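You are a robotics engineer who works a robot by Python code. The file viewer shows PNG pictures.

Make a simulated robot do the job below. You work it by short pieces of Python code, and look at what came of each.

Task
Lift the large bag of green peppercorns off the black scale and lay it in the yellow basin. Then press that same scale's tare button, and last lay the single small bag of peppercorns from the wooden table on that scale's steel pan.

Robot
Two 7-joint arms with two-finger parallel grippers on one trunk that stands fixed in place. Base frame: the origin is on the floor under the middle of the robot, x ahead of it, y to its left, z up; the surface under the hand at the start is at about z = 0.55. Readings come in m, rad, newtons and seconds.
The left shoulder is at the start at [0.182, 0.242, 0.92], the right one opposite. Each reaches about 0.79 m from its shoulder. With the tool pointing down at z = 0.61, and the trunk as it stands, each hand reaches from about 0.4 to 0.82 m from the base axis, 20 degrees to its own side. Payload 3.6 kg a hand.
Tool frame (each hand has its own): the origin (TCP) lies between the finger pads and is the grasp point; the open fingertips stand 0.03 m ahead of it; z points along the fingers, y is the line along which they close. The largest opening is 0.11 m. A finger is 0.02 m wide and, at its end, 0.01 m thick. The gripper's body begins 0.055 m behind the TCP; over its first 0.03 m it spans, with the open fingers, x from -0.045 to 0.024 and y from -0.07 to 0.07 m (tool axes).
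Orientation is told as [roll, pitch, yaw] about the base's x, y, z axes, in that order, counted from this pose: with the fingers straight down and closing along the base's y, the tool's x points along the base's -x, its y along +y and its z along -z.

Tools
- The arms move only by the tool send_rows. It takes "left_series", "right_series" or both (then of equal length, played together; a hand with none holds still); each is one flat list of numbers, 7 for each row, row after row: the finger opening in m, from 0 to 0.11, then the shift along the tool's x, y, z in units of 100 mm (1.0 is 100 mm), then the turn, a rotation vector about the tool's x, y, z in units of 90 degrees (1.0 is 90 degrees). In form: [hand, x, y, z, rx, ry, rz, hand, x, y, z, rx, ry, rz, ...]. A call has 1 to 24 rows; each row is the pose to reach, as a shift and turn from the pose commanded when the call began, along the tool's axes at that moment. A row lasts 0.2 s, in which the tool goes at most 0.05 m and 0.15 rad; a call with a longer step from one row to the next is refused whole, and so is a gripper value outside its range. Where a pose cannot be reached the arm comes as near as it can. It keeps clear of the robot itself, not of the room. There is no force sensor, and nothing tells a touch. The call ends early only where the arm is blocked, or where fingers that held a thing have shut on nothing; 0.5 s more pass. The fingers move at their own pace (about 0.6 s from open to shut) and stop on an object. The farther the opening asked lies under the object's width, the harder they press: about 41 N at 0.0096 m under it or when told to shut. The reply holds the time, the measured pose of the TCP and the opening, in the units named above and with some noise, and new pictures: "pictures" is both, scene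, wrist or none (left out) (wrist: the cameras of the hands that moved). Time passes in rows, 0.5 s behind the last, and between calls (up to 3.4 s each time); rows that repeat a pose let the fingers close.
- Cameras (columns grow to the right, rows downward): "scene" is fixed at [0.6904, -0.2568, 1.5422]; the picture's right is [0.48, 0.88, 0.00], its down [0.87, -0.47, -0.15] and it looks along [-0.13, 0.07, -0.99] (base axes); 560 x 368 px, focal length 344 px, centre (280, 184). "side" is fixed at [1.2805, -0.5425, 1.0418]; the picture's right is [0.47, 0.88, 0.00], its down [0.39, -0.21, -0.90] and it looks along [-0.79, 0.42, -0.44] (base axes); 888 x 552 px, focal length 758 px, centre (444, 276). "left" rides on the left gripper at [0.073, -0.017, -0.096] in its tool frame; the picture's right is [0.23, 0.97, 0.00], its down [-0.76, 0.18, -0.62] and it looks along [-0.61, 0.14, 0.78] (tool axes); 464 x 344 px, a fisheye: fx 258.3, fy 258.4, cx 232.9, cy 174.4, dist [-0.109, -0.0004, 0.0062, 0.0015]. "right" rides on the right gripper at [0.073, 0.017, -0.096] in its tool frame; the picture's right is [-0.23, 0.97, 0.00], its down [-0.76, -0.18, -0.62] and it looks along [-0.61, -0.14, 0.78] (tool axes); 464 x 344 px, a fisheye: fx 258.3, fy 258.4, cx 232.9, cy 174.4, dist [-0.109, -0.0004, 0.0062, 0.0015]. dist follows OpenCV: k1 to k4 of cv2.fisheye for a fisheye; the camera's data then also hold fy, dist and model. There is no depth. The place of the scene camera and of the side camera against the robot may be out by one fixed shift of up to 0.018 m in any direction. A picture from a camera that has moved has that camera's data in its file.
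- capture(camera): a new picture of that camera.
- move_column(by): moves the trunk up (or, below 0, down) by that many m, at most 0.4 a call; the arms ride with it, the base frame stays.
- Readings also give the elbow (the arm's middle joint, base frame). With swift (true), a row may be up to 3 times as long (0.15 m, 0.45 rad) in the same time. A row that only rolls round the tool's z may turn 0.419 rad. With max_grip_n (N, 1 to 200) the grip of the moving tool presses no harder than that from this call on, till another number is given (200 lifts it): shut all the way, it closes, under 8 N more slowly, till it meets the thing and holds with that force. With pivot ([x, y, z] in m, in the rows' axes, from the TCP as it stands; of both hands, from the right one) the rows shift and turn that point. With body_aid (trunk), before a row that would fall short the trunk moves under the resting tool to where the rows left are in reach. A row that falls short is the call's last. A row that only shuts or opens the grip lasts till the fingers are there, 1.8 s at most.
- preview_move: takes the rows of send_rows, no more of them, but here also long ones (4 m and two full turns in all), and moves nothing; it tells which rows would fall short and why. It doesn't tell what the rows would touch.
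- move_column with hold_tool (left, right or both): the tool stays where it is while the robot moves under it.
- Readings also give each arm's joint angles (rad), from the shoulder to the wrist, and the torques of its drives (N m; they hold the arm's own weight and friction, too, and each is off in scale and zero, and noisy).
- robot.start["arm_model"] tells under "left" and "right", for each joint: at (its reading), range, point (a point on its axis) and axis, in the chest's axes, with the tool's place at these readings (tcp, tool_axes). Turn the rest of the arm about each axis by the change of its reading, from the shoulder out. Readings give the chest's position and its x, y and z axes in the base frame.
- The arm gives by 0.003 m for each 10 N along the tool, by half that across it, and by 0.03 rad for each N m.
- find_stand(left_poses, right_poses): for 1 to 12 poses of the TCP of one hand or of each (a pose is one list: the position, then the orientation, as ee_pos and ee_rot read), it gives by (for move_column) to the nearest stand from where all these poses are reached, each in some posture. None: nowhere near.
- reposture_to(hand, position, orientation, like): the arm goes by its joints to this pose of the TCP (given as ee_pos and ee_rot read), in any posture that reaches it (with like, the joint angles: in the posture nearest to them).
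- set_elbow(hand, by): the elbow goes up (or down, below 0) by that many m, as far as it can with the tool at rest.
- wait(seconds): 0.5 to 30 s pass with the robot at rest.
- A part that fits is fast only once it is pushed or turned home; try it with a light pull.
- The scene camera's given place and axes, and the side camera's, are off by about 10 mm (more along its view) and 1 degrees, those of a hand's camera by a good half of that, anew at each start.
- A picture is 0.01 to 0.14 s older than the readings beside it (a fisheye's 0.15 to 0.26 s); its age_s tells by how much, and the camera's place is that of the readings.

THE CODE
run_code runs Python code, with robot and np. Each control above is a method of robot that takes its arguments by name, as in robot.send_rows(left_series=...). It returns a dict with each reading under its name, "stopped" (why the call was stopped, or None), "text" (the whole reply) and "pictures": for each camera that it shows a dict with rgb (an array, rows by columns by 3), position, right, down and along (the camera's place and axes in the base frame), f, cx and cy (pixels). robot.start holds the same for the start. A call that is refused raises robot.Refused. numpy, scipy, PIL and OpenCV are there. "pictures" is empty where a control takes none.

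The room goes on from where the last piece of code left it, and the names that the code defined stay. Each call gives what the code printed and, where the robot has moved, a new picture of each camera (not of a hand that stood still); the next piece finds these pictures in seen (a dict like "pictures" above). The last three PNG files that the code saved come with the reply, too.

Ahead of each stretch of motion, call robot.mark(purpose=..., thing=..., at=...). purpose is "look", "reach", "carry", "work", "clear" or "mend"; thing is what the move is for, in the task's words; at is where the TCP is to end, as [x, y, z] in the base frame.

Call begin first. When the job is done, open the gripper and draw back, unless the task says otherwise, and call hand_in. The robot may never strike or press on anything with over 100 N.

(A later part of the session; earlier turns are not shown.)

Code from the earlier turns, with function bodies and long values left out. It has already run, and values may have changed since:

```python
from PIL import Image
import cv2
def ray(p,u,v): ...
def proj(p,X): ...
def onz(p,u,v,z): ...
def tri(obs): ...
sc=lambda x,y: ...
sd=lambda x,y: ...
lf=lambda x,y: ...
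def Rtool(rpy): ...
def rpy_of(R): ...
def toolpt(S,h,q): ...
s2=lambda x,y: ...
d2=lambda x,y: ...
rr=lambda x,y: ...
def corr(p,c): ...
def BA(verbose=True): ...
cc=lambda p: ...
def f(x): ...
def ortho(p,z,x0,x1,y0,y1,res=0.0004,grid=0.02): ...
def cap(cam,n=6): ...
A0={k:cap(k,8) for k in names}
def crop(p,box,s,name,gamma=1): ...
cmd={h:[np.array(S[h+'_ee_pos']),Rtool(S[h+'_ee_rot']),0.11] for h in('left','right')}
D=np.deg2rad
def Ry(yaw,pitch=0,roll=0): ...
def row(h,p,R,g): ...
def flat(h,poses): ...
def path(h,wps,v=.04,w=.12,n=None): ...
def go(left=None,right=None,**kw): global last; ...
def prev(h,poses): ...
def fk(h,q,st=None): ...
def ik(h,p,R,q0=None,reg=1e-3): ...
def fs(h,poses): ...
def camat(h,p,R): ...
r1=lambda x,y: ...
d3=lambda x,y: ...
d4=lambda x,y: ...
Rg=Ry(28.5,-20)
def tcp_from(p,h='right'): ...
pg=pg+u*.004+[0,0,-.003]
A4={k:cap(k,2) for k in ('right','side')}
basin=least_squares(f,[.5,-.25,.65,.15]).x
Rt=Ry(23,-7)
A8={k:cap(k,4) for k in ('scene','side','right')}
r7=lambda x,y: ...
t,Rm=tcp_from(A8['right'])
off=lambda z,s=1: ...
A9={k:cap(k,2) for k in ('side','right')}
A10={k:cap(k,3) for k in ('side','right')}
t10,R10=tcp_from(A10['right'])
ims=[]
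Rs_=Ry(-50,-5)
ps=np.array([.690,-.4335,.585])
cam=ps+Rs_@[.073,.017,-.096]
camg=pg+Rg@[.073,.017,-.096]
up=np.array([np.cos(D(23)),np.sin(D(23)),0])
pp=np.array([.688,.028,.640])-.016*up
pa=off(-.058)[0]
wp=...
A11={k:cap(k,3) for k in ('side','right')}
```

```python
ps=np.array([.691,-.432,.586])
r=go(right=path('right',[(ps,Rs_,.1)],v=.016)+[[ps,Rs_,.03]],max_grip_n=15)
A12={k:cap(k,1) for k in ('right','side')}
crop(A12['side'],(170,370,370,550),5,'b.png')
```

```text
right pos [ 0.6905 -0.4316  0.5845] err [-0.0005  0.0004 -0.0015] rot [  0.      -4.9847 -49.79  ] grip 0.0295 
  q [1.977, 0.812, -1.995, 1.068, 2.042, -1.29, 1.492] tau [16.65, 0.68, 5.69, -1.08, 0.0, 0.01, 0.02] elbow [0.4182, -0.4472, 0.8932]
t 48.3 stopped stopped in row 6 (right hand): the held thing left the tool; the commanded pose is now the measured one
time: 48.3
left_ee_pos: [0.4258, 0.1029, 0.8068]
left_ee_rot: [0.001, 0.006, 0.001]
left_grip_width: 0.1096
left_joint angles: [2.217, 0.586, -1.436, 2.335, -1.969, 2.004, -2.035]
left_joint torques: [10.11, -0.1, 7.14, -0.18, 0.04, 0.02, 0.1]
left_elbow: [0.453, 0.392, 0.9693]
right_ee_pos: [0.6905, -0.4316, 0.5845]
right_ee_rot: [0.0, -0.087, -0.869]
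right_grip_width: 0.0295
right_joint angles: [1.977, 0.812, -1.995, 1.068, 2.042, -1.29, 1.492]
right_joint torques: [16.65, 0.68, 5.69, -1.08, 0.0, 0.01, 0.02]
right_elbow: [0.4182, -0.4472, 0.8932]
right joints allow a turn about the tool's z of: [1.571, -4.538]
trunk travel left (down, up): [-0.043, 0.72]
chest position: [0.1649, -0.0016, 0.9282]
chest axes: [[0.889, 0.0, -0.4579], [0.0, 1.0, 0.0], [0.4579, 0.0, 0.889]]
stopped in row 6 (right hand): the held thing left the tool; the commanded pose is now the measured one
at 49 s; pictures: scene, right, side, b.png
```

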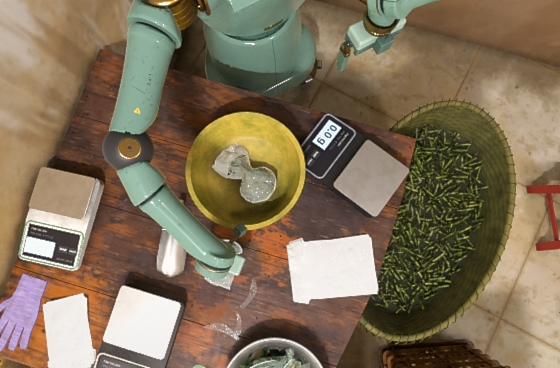

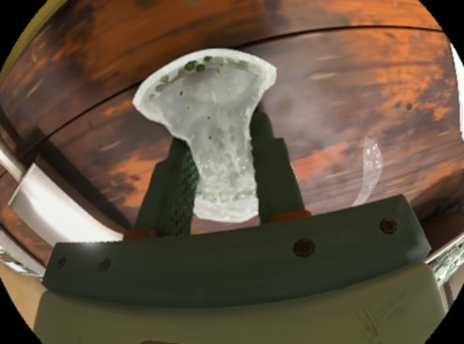

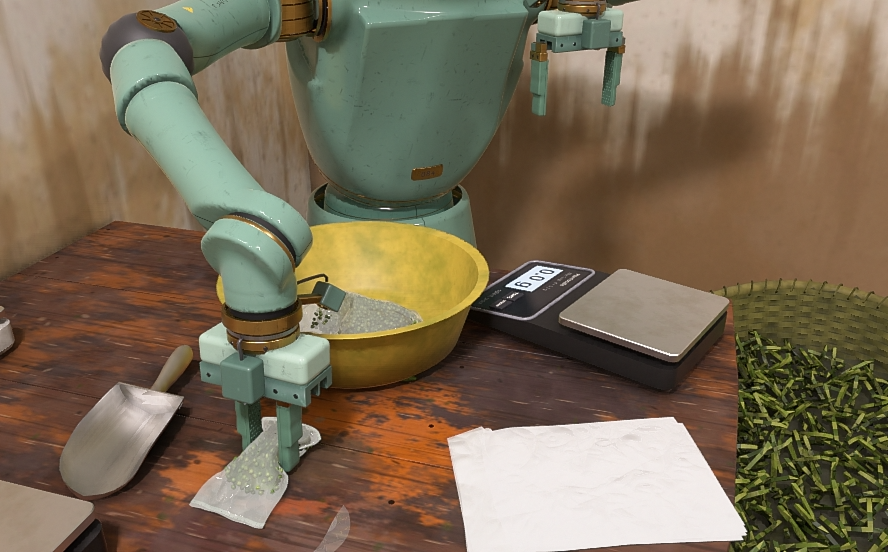

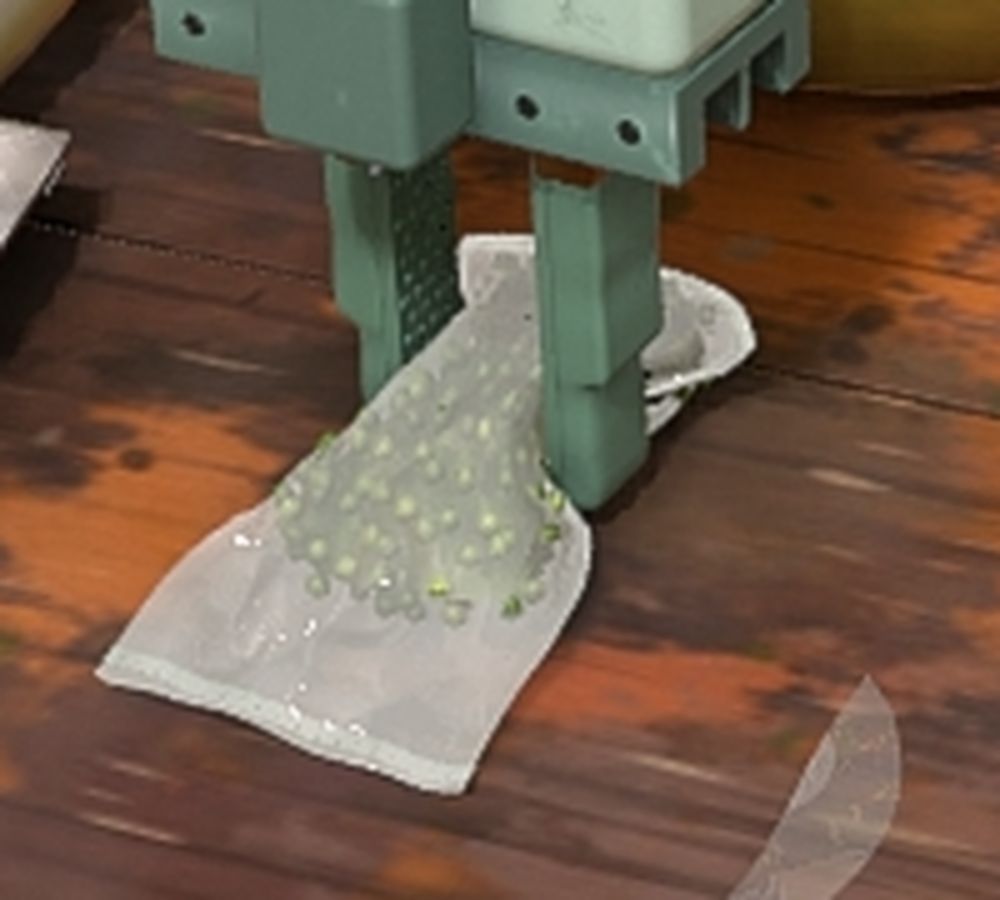

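```python
cmd['right']=[np.array(r['right_ee_pos']),Rtool(r['right_ee_rot']),.03]
r=go(right=[[cmd['right'][0],cmd['right'][1],0.]],max_grip_n=10)
A12={k:cap(k,1) for k in ('right','side')}
crop(A12['side'],(170,370,370,550),5,'b.png')
```

```text
right pos [ 0.6902 -0.4315  0.5849] err [-0.0003  0.0001  0.0004] rot [ -0.0573  -4.9274 -49.9046] grip 0.0091 
  q [1.977, 0.812, -1.993, 1.07, 2.04, -1.293, 1.496] tau [16.62, 0.53, 5.69, -0.91, -0.03, 0.01, 0.07] elbow [0.4182, -0.4472, 0.8932]
t 54.9 stopped None
at 55 s; pictures: scene, right, side, b.png
```

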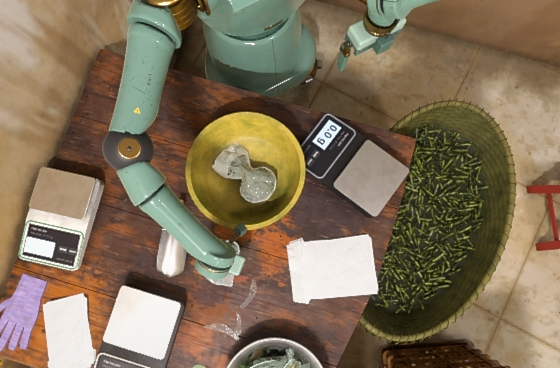

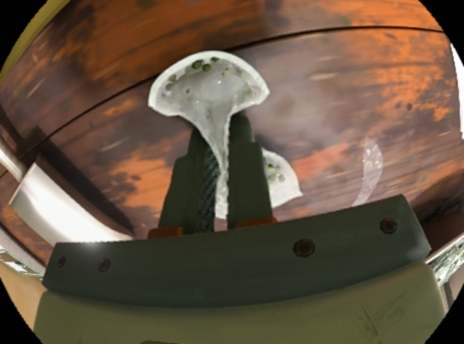

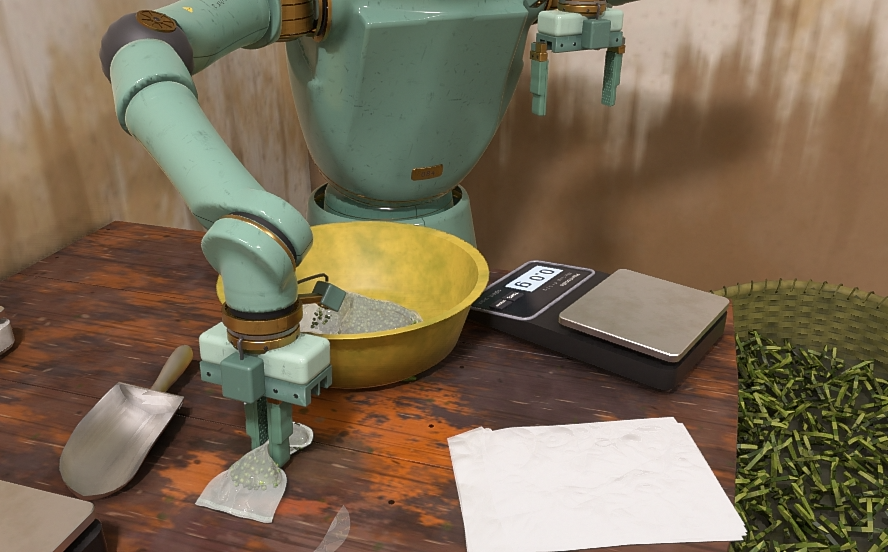

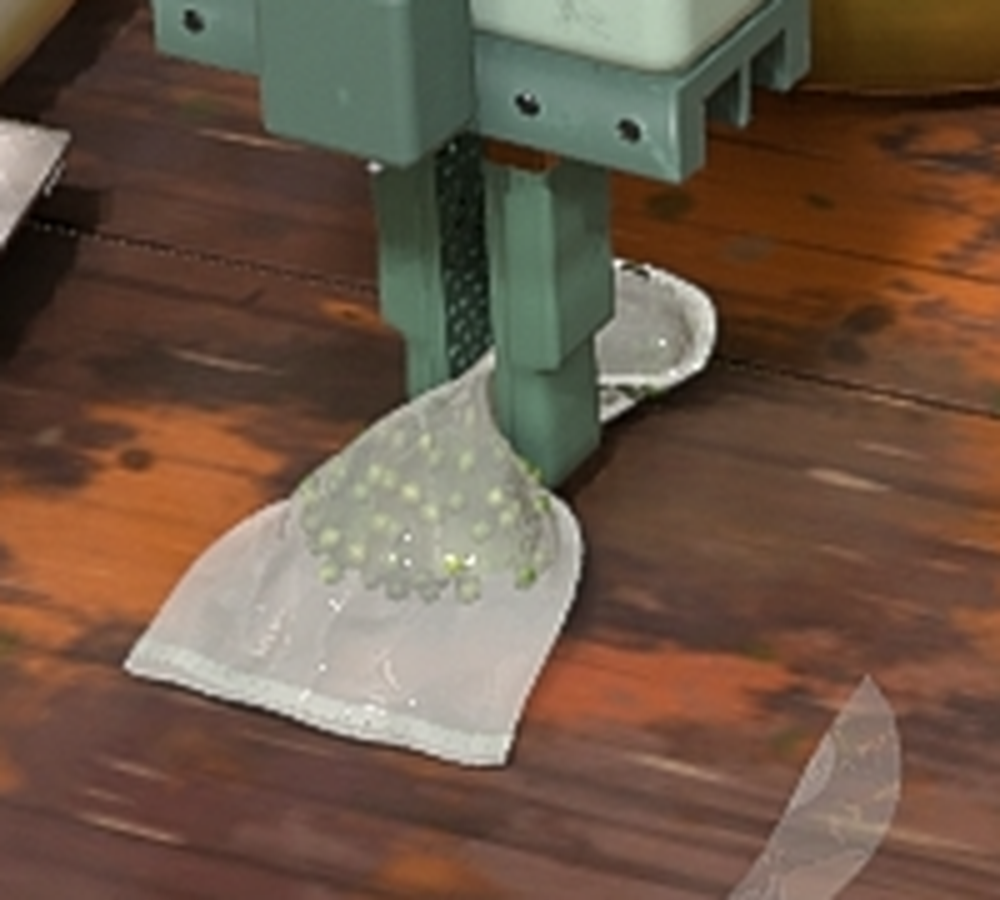

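```python
Rp=Ry(23,-9);pp=np.array([.688,.028,.640])-.015*up
p0=cmd['right'][0]
wp=path('right',[(p0+[.004,.003,.06],Ry(-48,-5),0),([.71,-.33,.71],Ry(-32,-6),0),([.685,-.05,.715],Ry(15,-9),0),(pp+[0,0,.03],Rp,0)],v=.04)
print(len(wp));t=robot.preview_move(right_series=flat('right',wp+[[pp,Rp,0]]))['text'];print(t)
if 'short' not in t:
    robot.mark(purpose='carry',thing='small bag of peppercorns',at=pp.tolist())
    r=go(right=wp)
    A13={k:cap(k,1) for k in ('scene','side')}
    crop(A13['side'],(520,200,750,380),5,'b.png')
    Image.fromarray(ortho(cc(A13['scene']),.64,.52,.82,-.14,.2)).save('a.png')
```

```text
19
every row is in reach
right pos [0.6723 0.0217 0.6716] err [-0.0019 -0.0004  0.0016] rot [ 0.1719 -8.9381 22.6891] grip 0.0086 
  q [2.063, 0.059, -1.815, 1.192, 1.991, -1.463, 1.175] tau [18.16, 0.12, 6.68, -0.21, -0.15, 0.11, 0.05] elbow [0.4948, -0.2324, 0.918]
t 63.6 stopped None
at 64 s; pictures: scene, right, side, b.png, a.png
```

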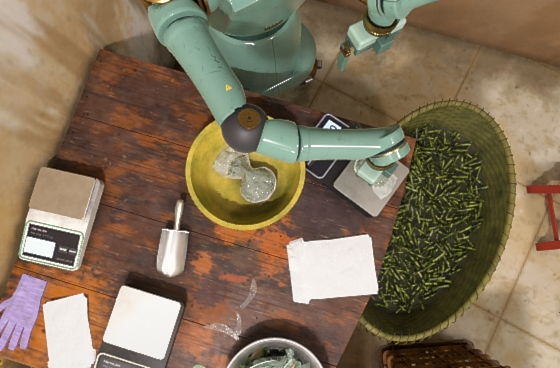

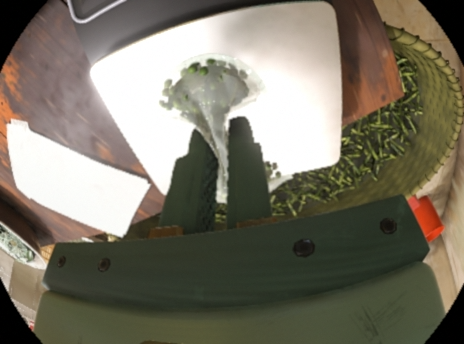

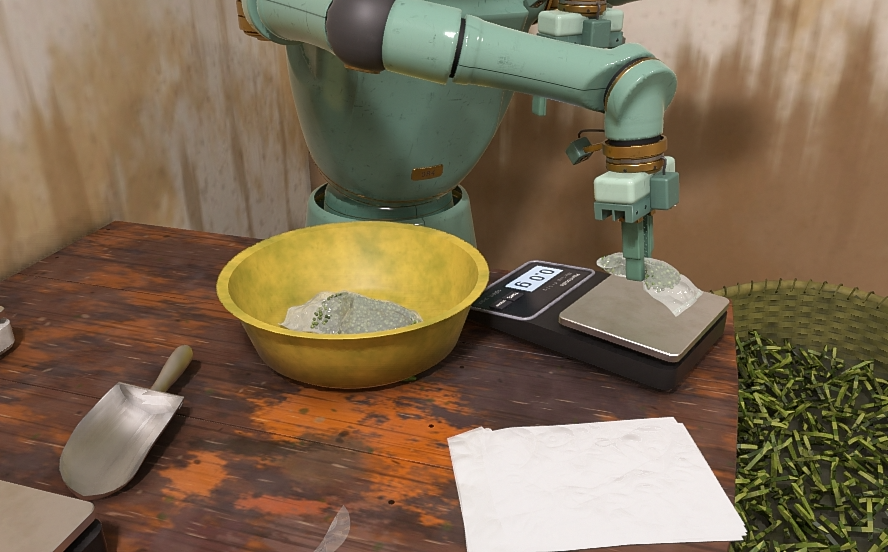

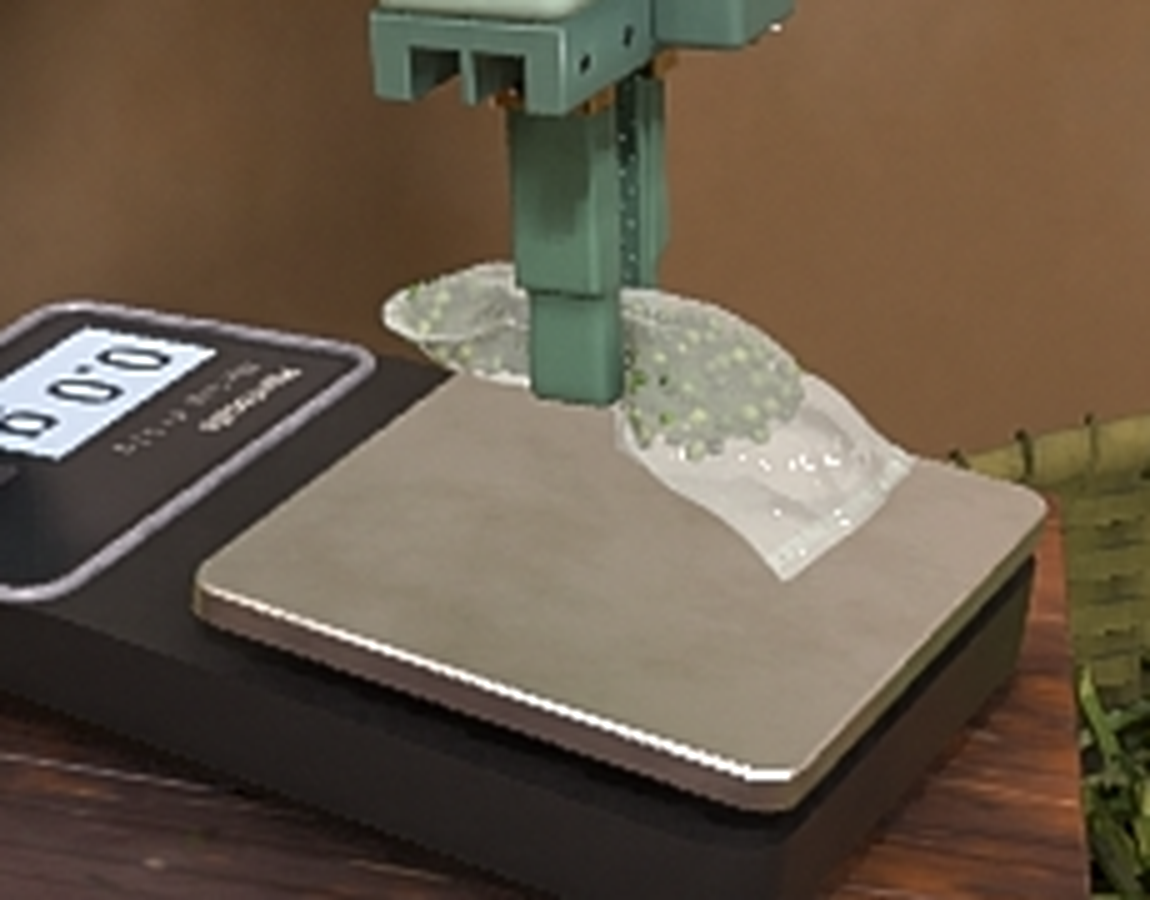

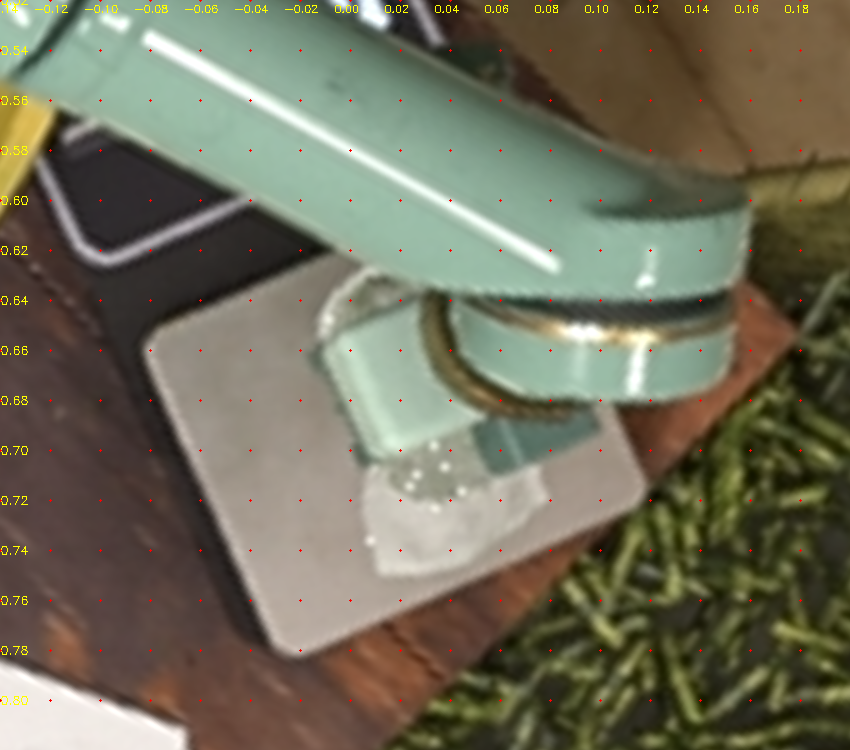

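```python
r=go(right=path('right',[(pp,Rp,0)],v=.011))
if not r['stopped']:
    pe=np.array([.61,-.10,.79])
    robot.mark(purpose='clear',thing='small bag of peppercorns',at=pe.tolist())
    wp=[[pp,Rp,.105]]
    save=cmd['right'];cmd['right']=[pp,Rp,.105];wp+=path('right',[(pp-Rp[:,2]*.07,Rp,.105),(pe,Ry(20,-7),.11)],v=.033);cmd['right']=save
    r=go(right=wp)
A14={k:cap(k,5) for k in ('scene','side')}
crop(A14['side'],(460,230,750,400),4,'b.png')
Image.fromarray(ortho(cc(A14['scene']),.61,.33,.83,-.45,.2,res=.0006,grid=.04)).save('a.png')
d=np.abs(A14['scene']['rgb'].astype(int)-A0['scene']['rgb'].astype(int))*3
Image.fromarray(d.clip(0,255).astype(np.uint8)).resize((1120,736)).save('c.png')
```

```text
right pos [0.6736 0.0213 0.641 ] err [-0.0006 -0.0008  0.001 ] rot [ 0.1719 -8.9381 22.6891] grip 0.0086 
  q [2.004, 0.042, -1.827, 1.152, 1.936, -1.419, 1.15] tau [17.94, -0.44, 6.39, -0.03, -0.13, 0.13, 0.03] elbow [0.4922, -0.2269, 0.9003]
t 69.2 stopped None
right pos [ 0.6113 -0.0969  0.7902] err [0.0013 0.0031 0.0002] rot [-0.2292 -7.2193 20.0535] grip 0.1089 
  q [2.365, 0.487, -1.794, 1.74, 2.234, -1.649, 1.365] tau [15.54, -0.63, 6.83, -1.71, 0.0, -0.02, -0.01] elbow [0.4594, -0.3648, 1.0084]
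t 72.5 stopped None
at 72 s; pictures: scene, right, side, b.png, a.png, c.png
```

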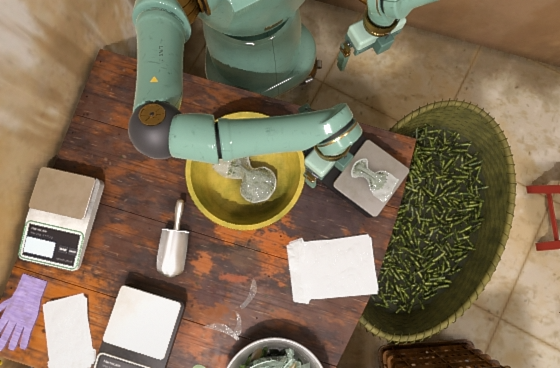

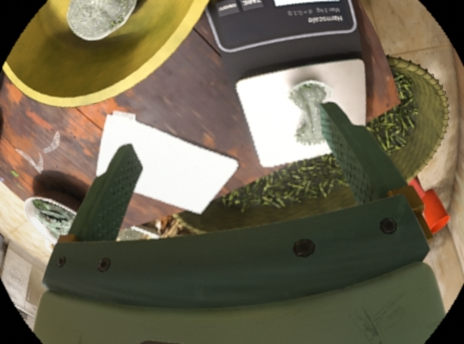

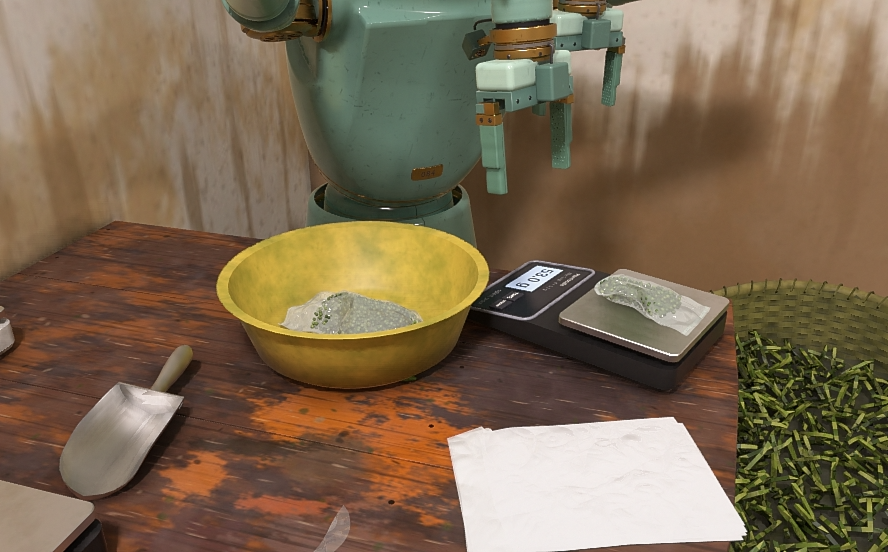

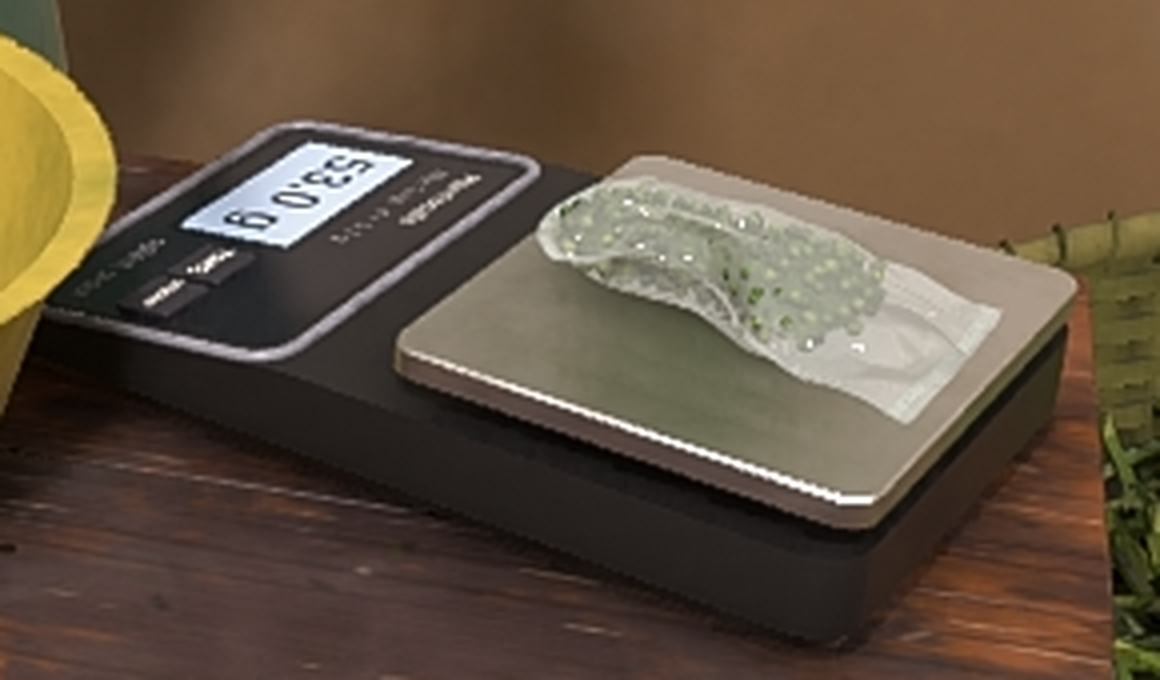

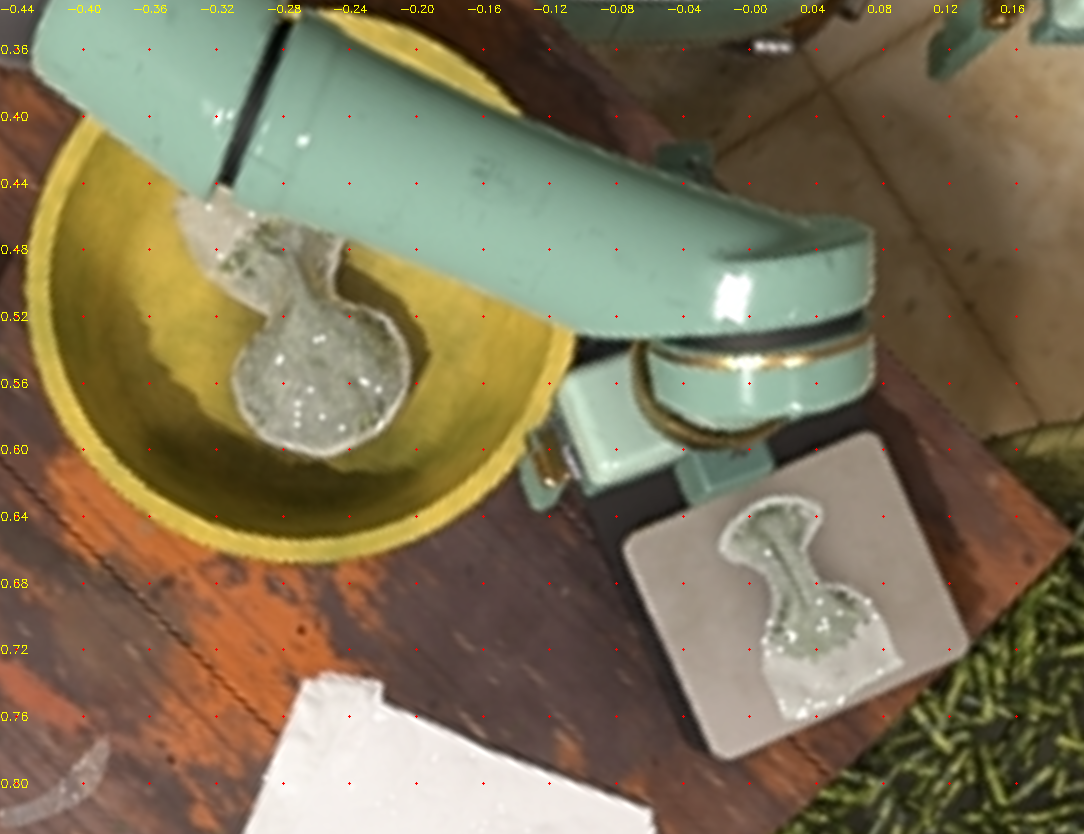

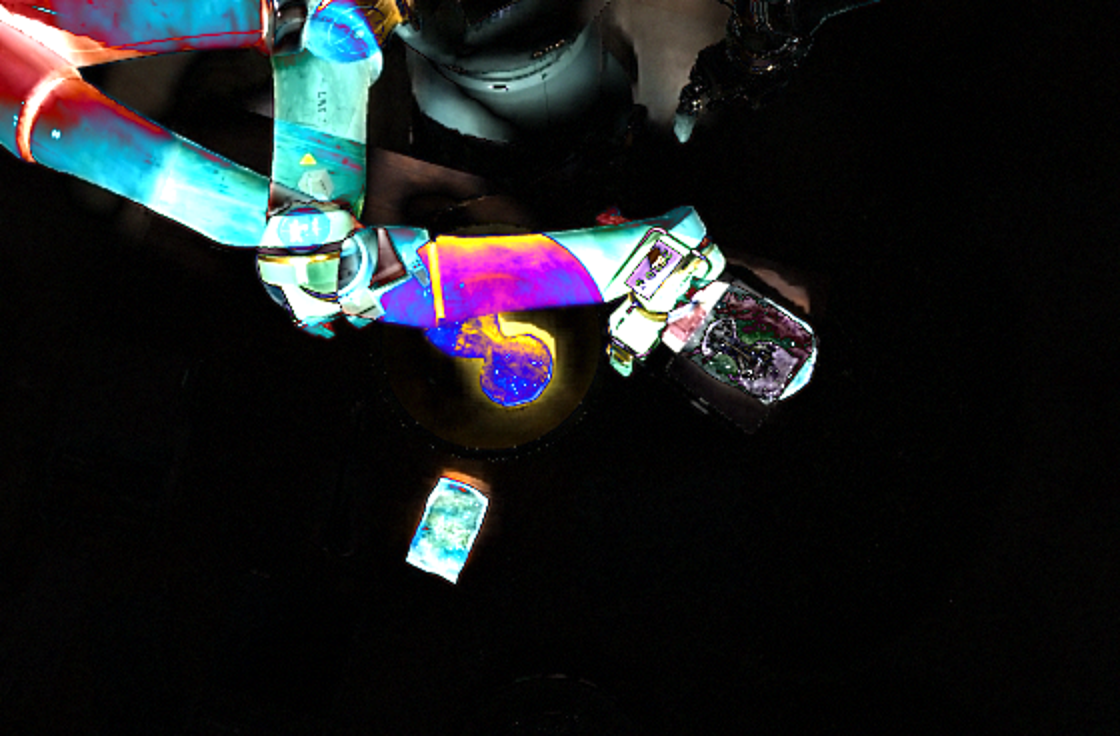

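Request:
hand_in()

```text
Handed in.
```

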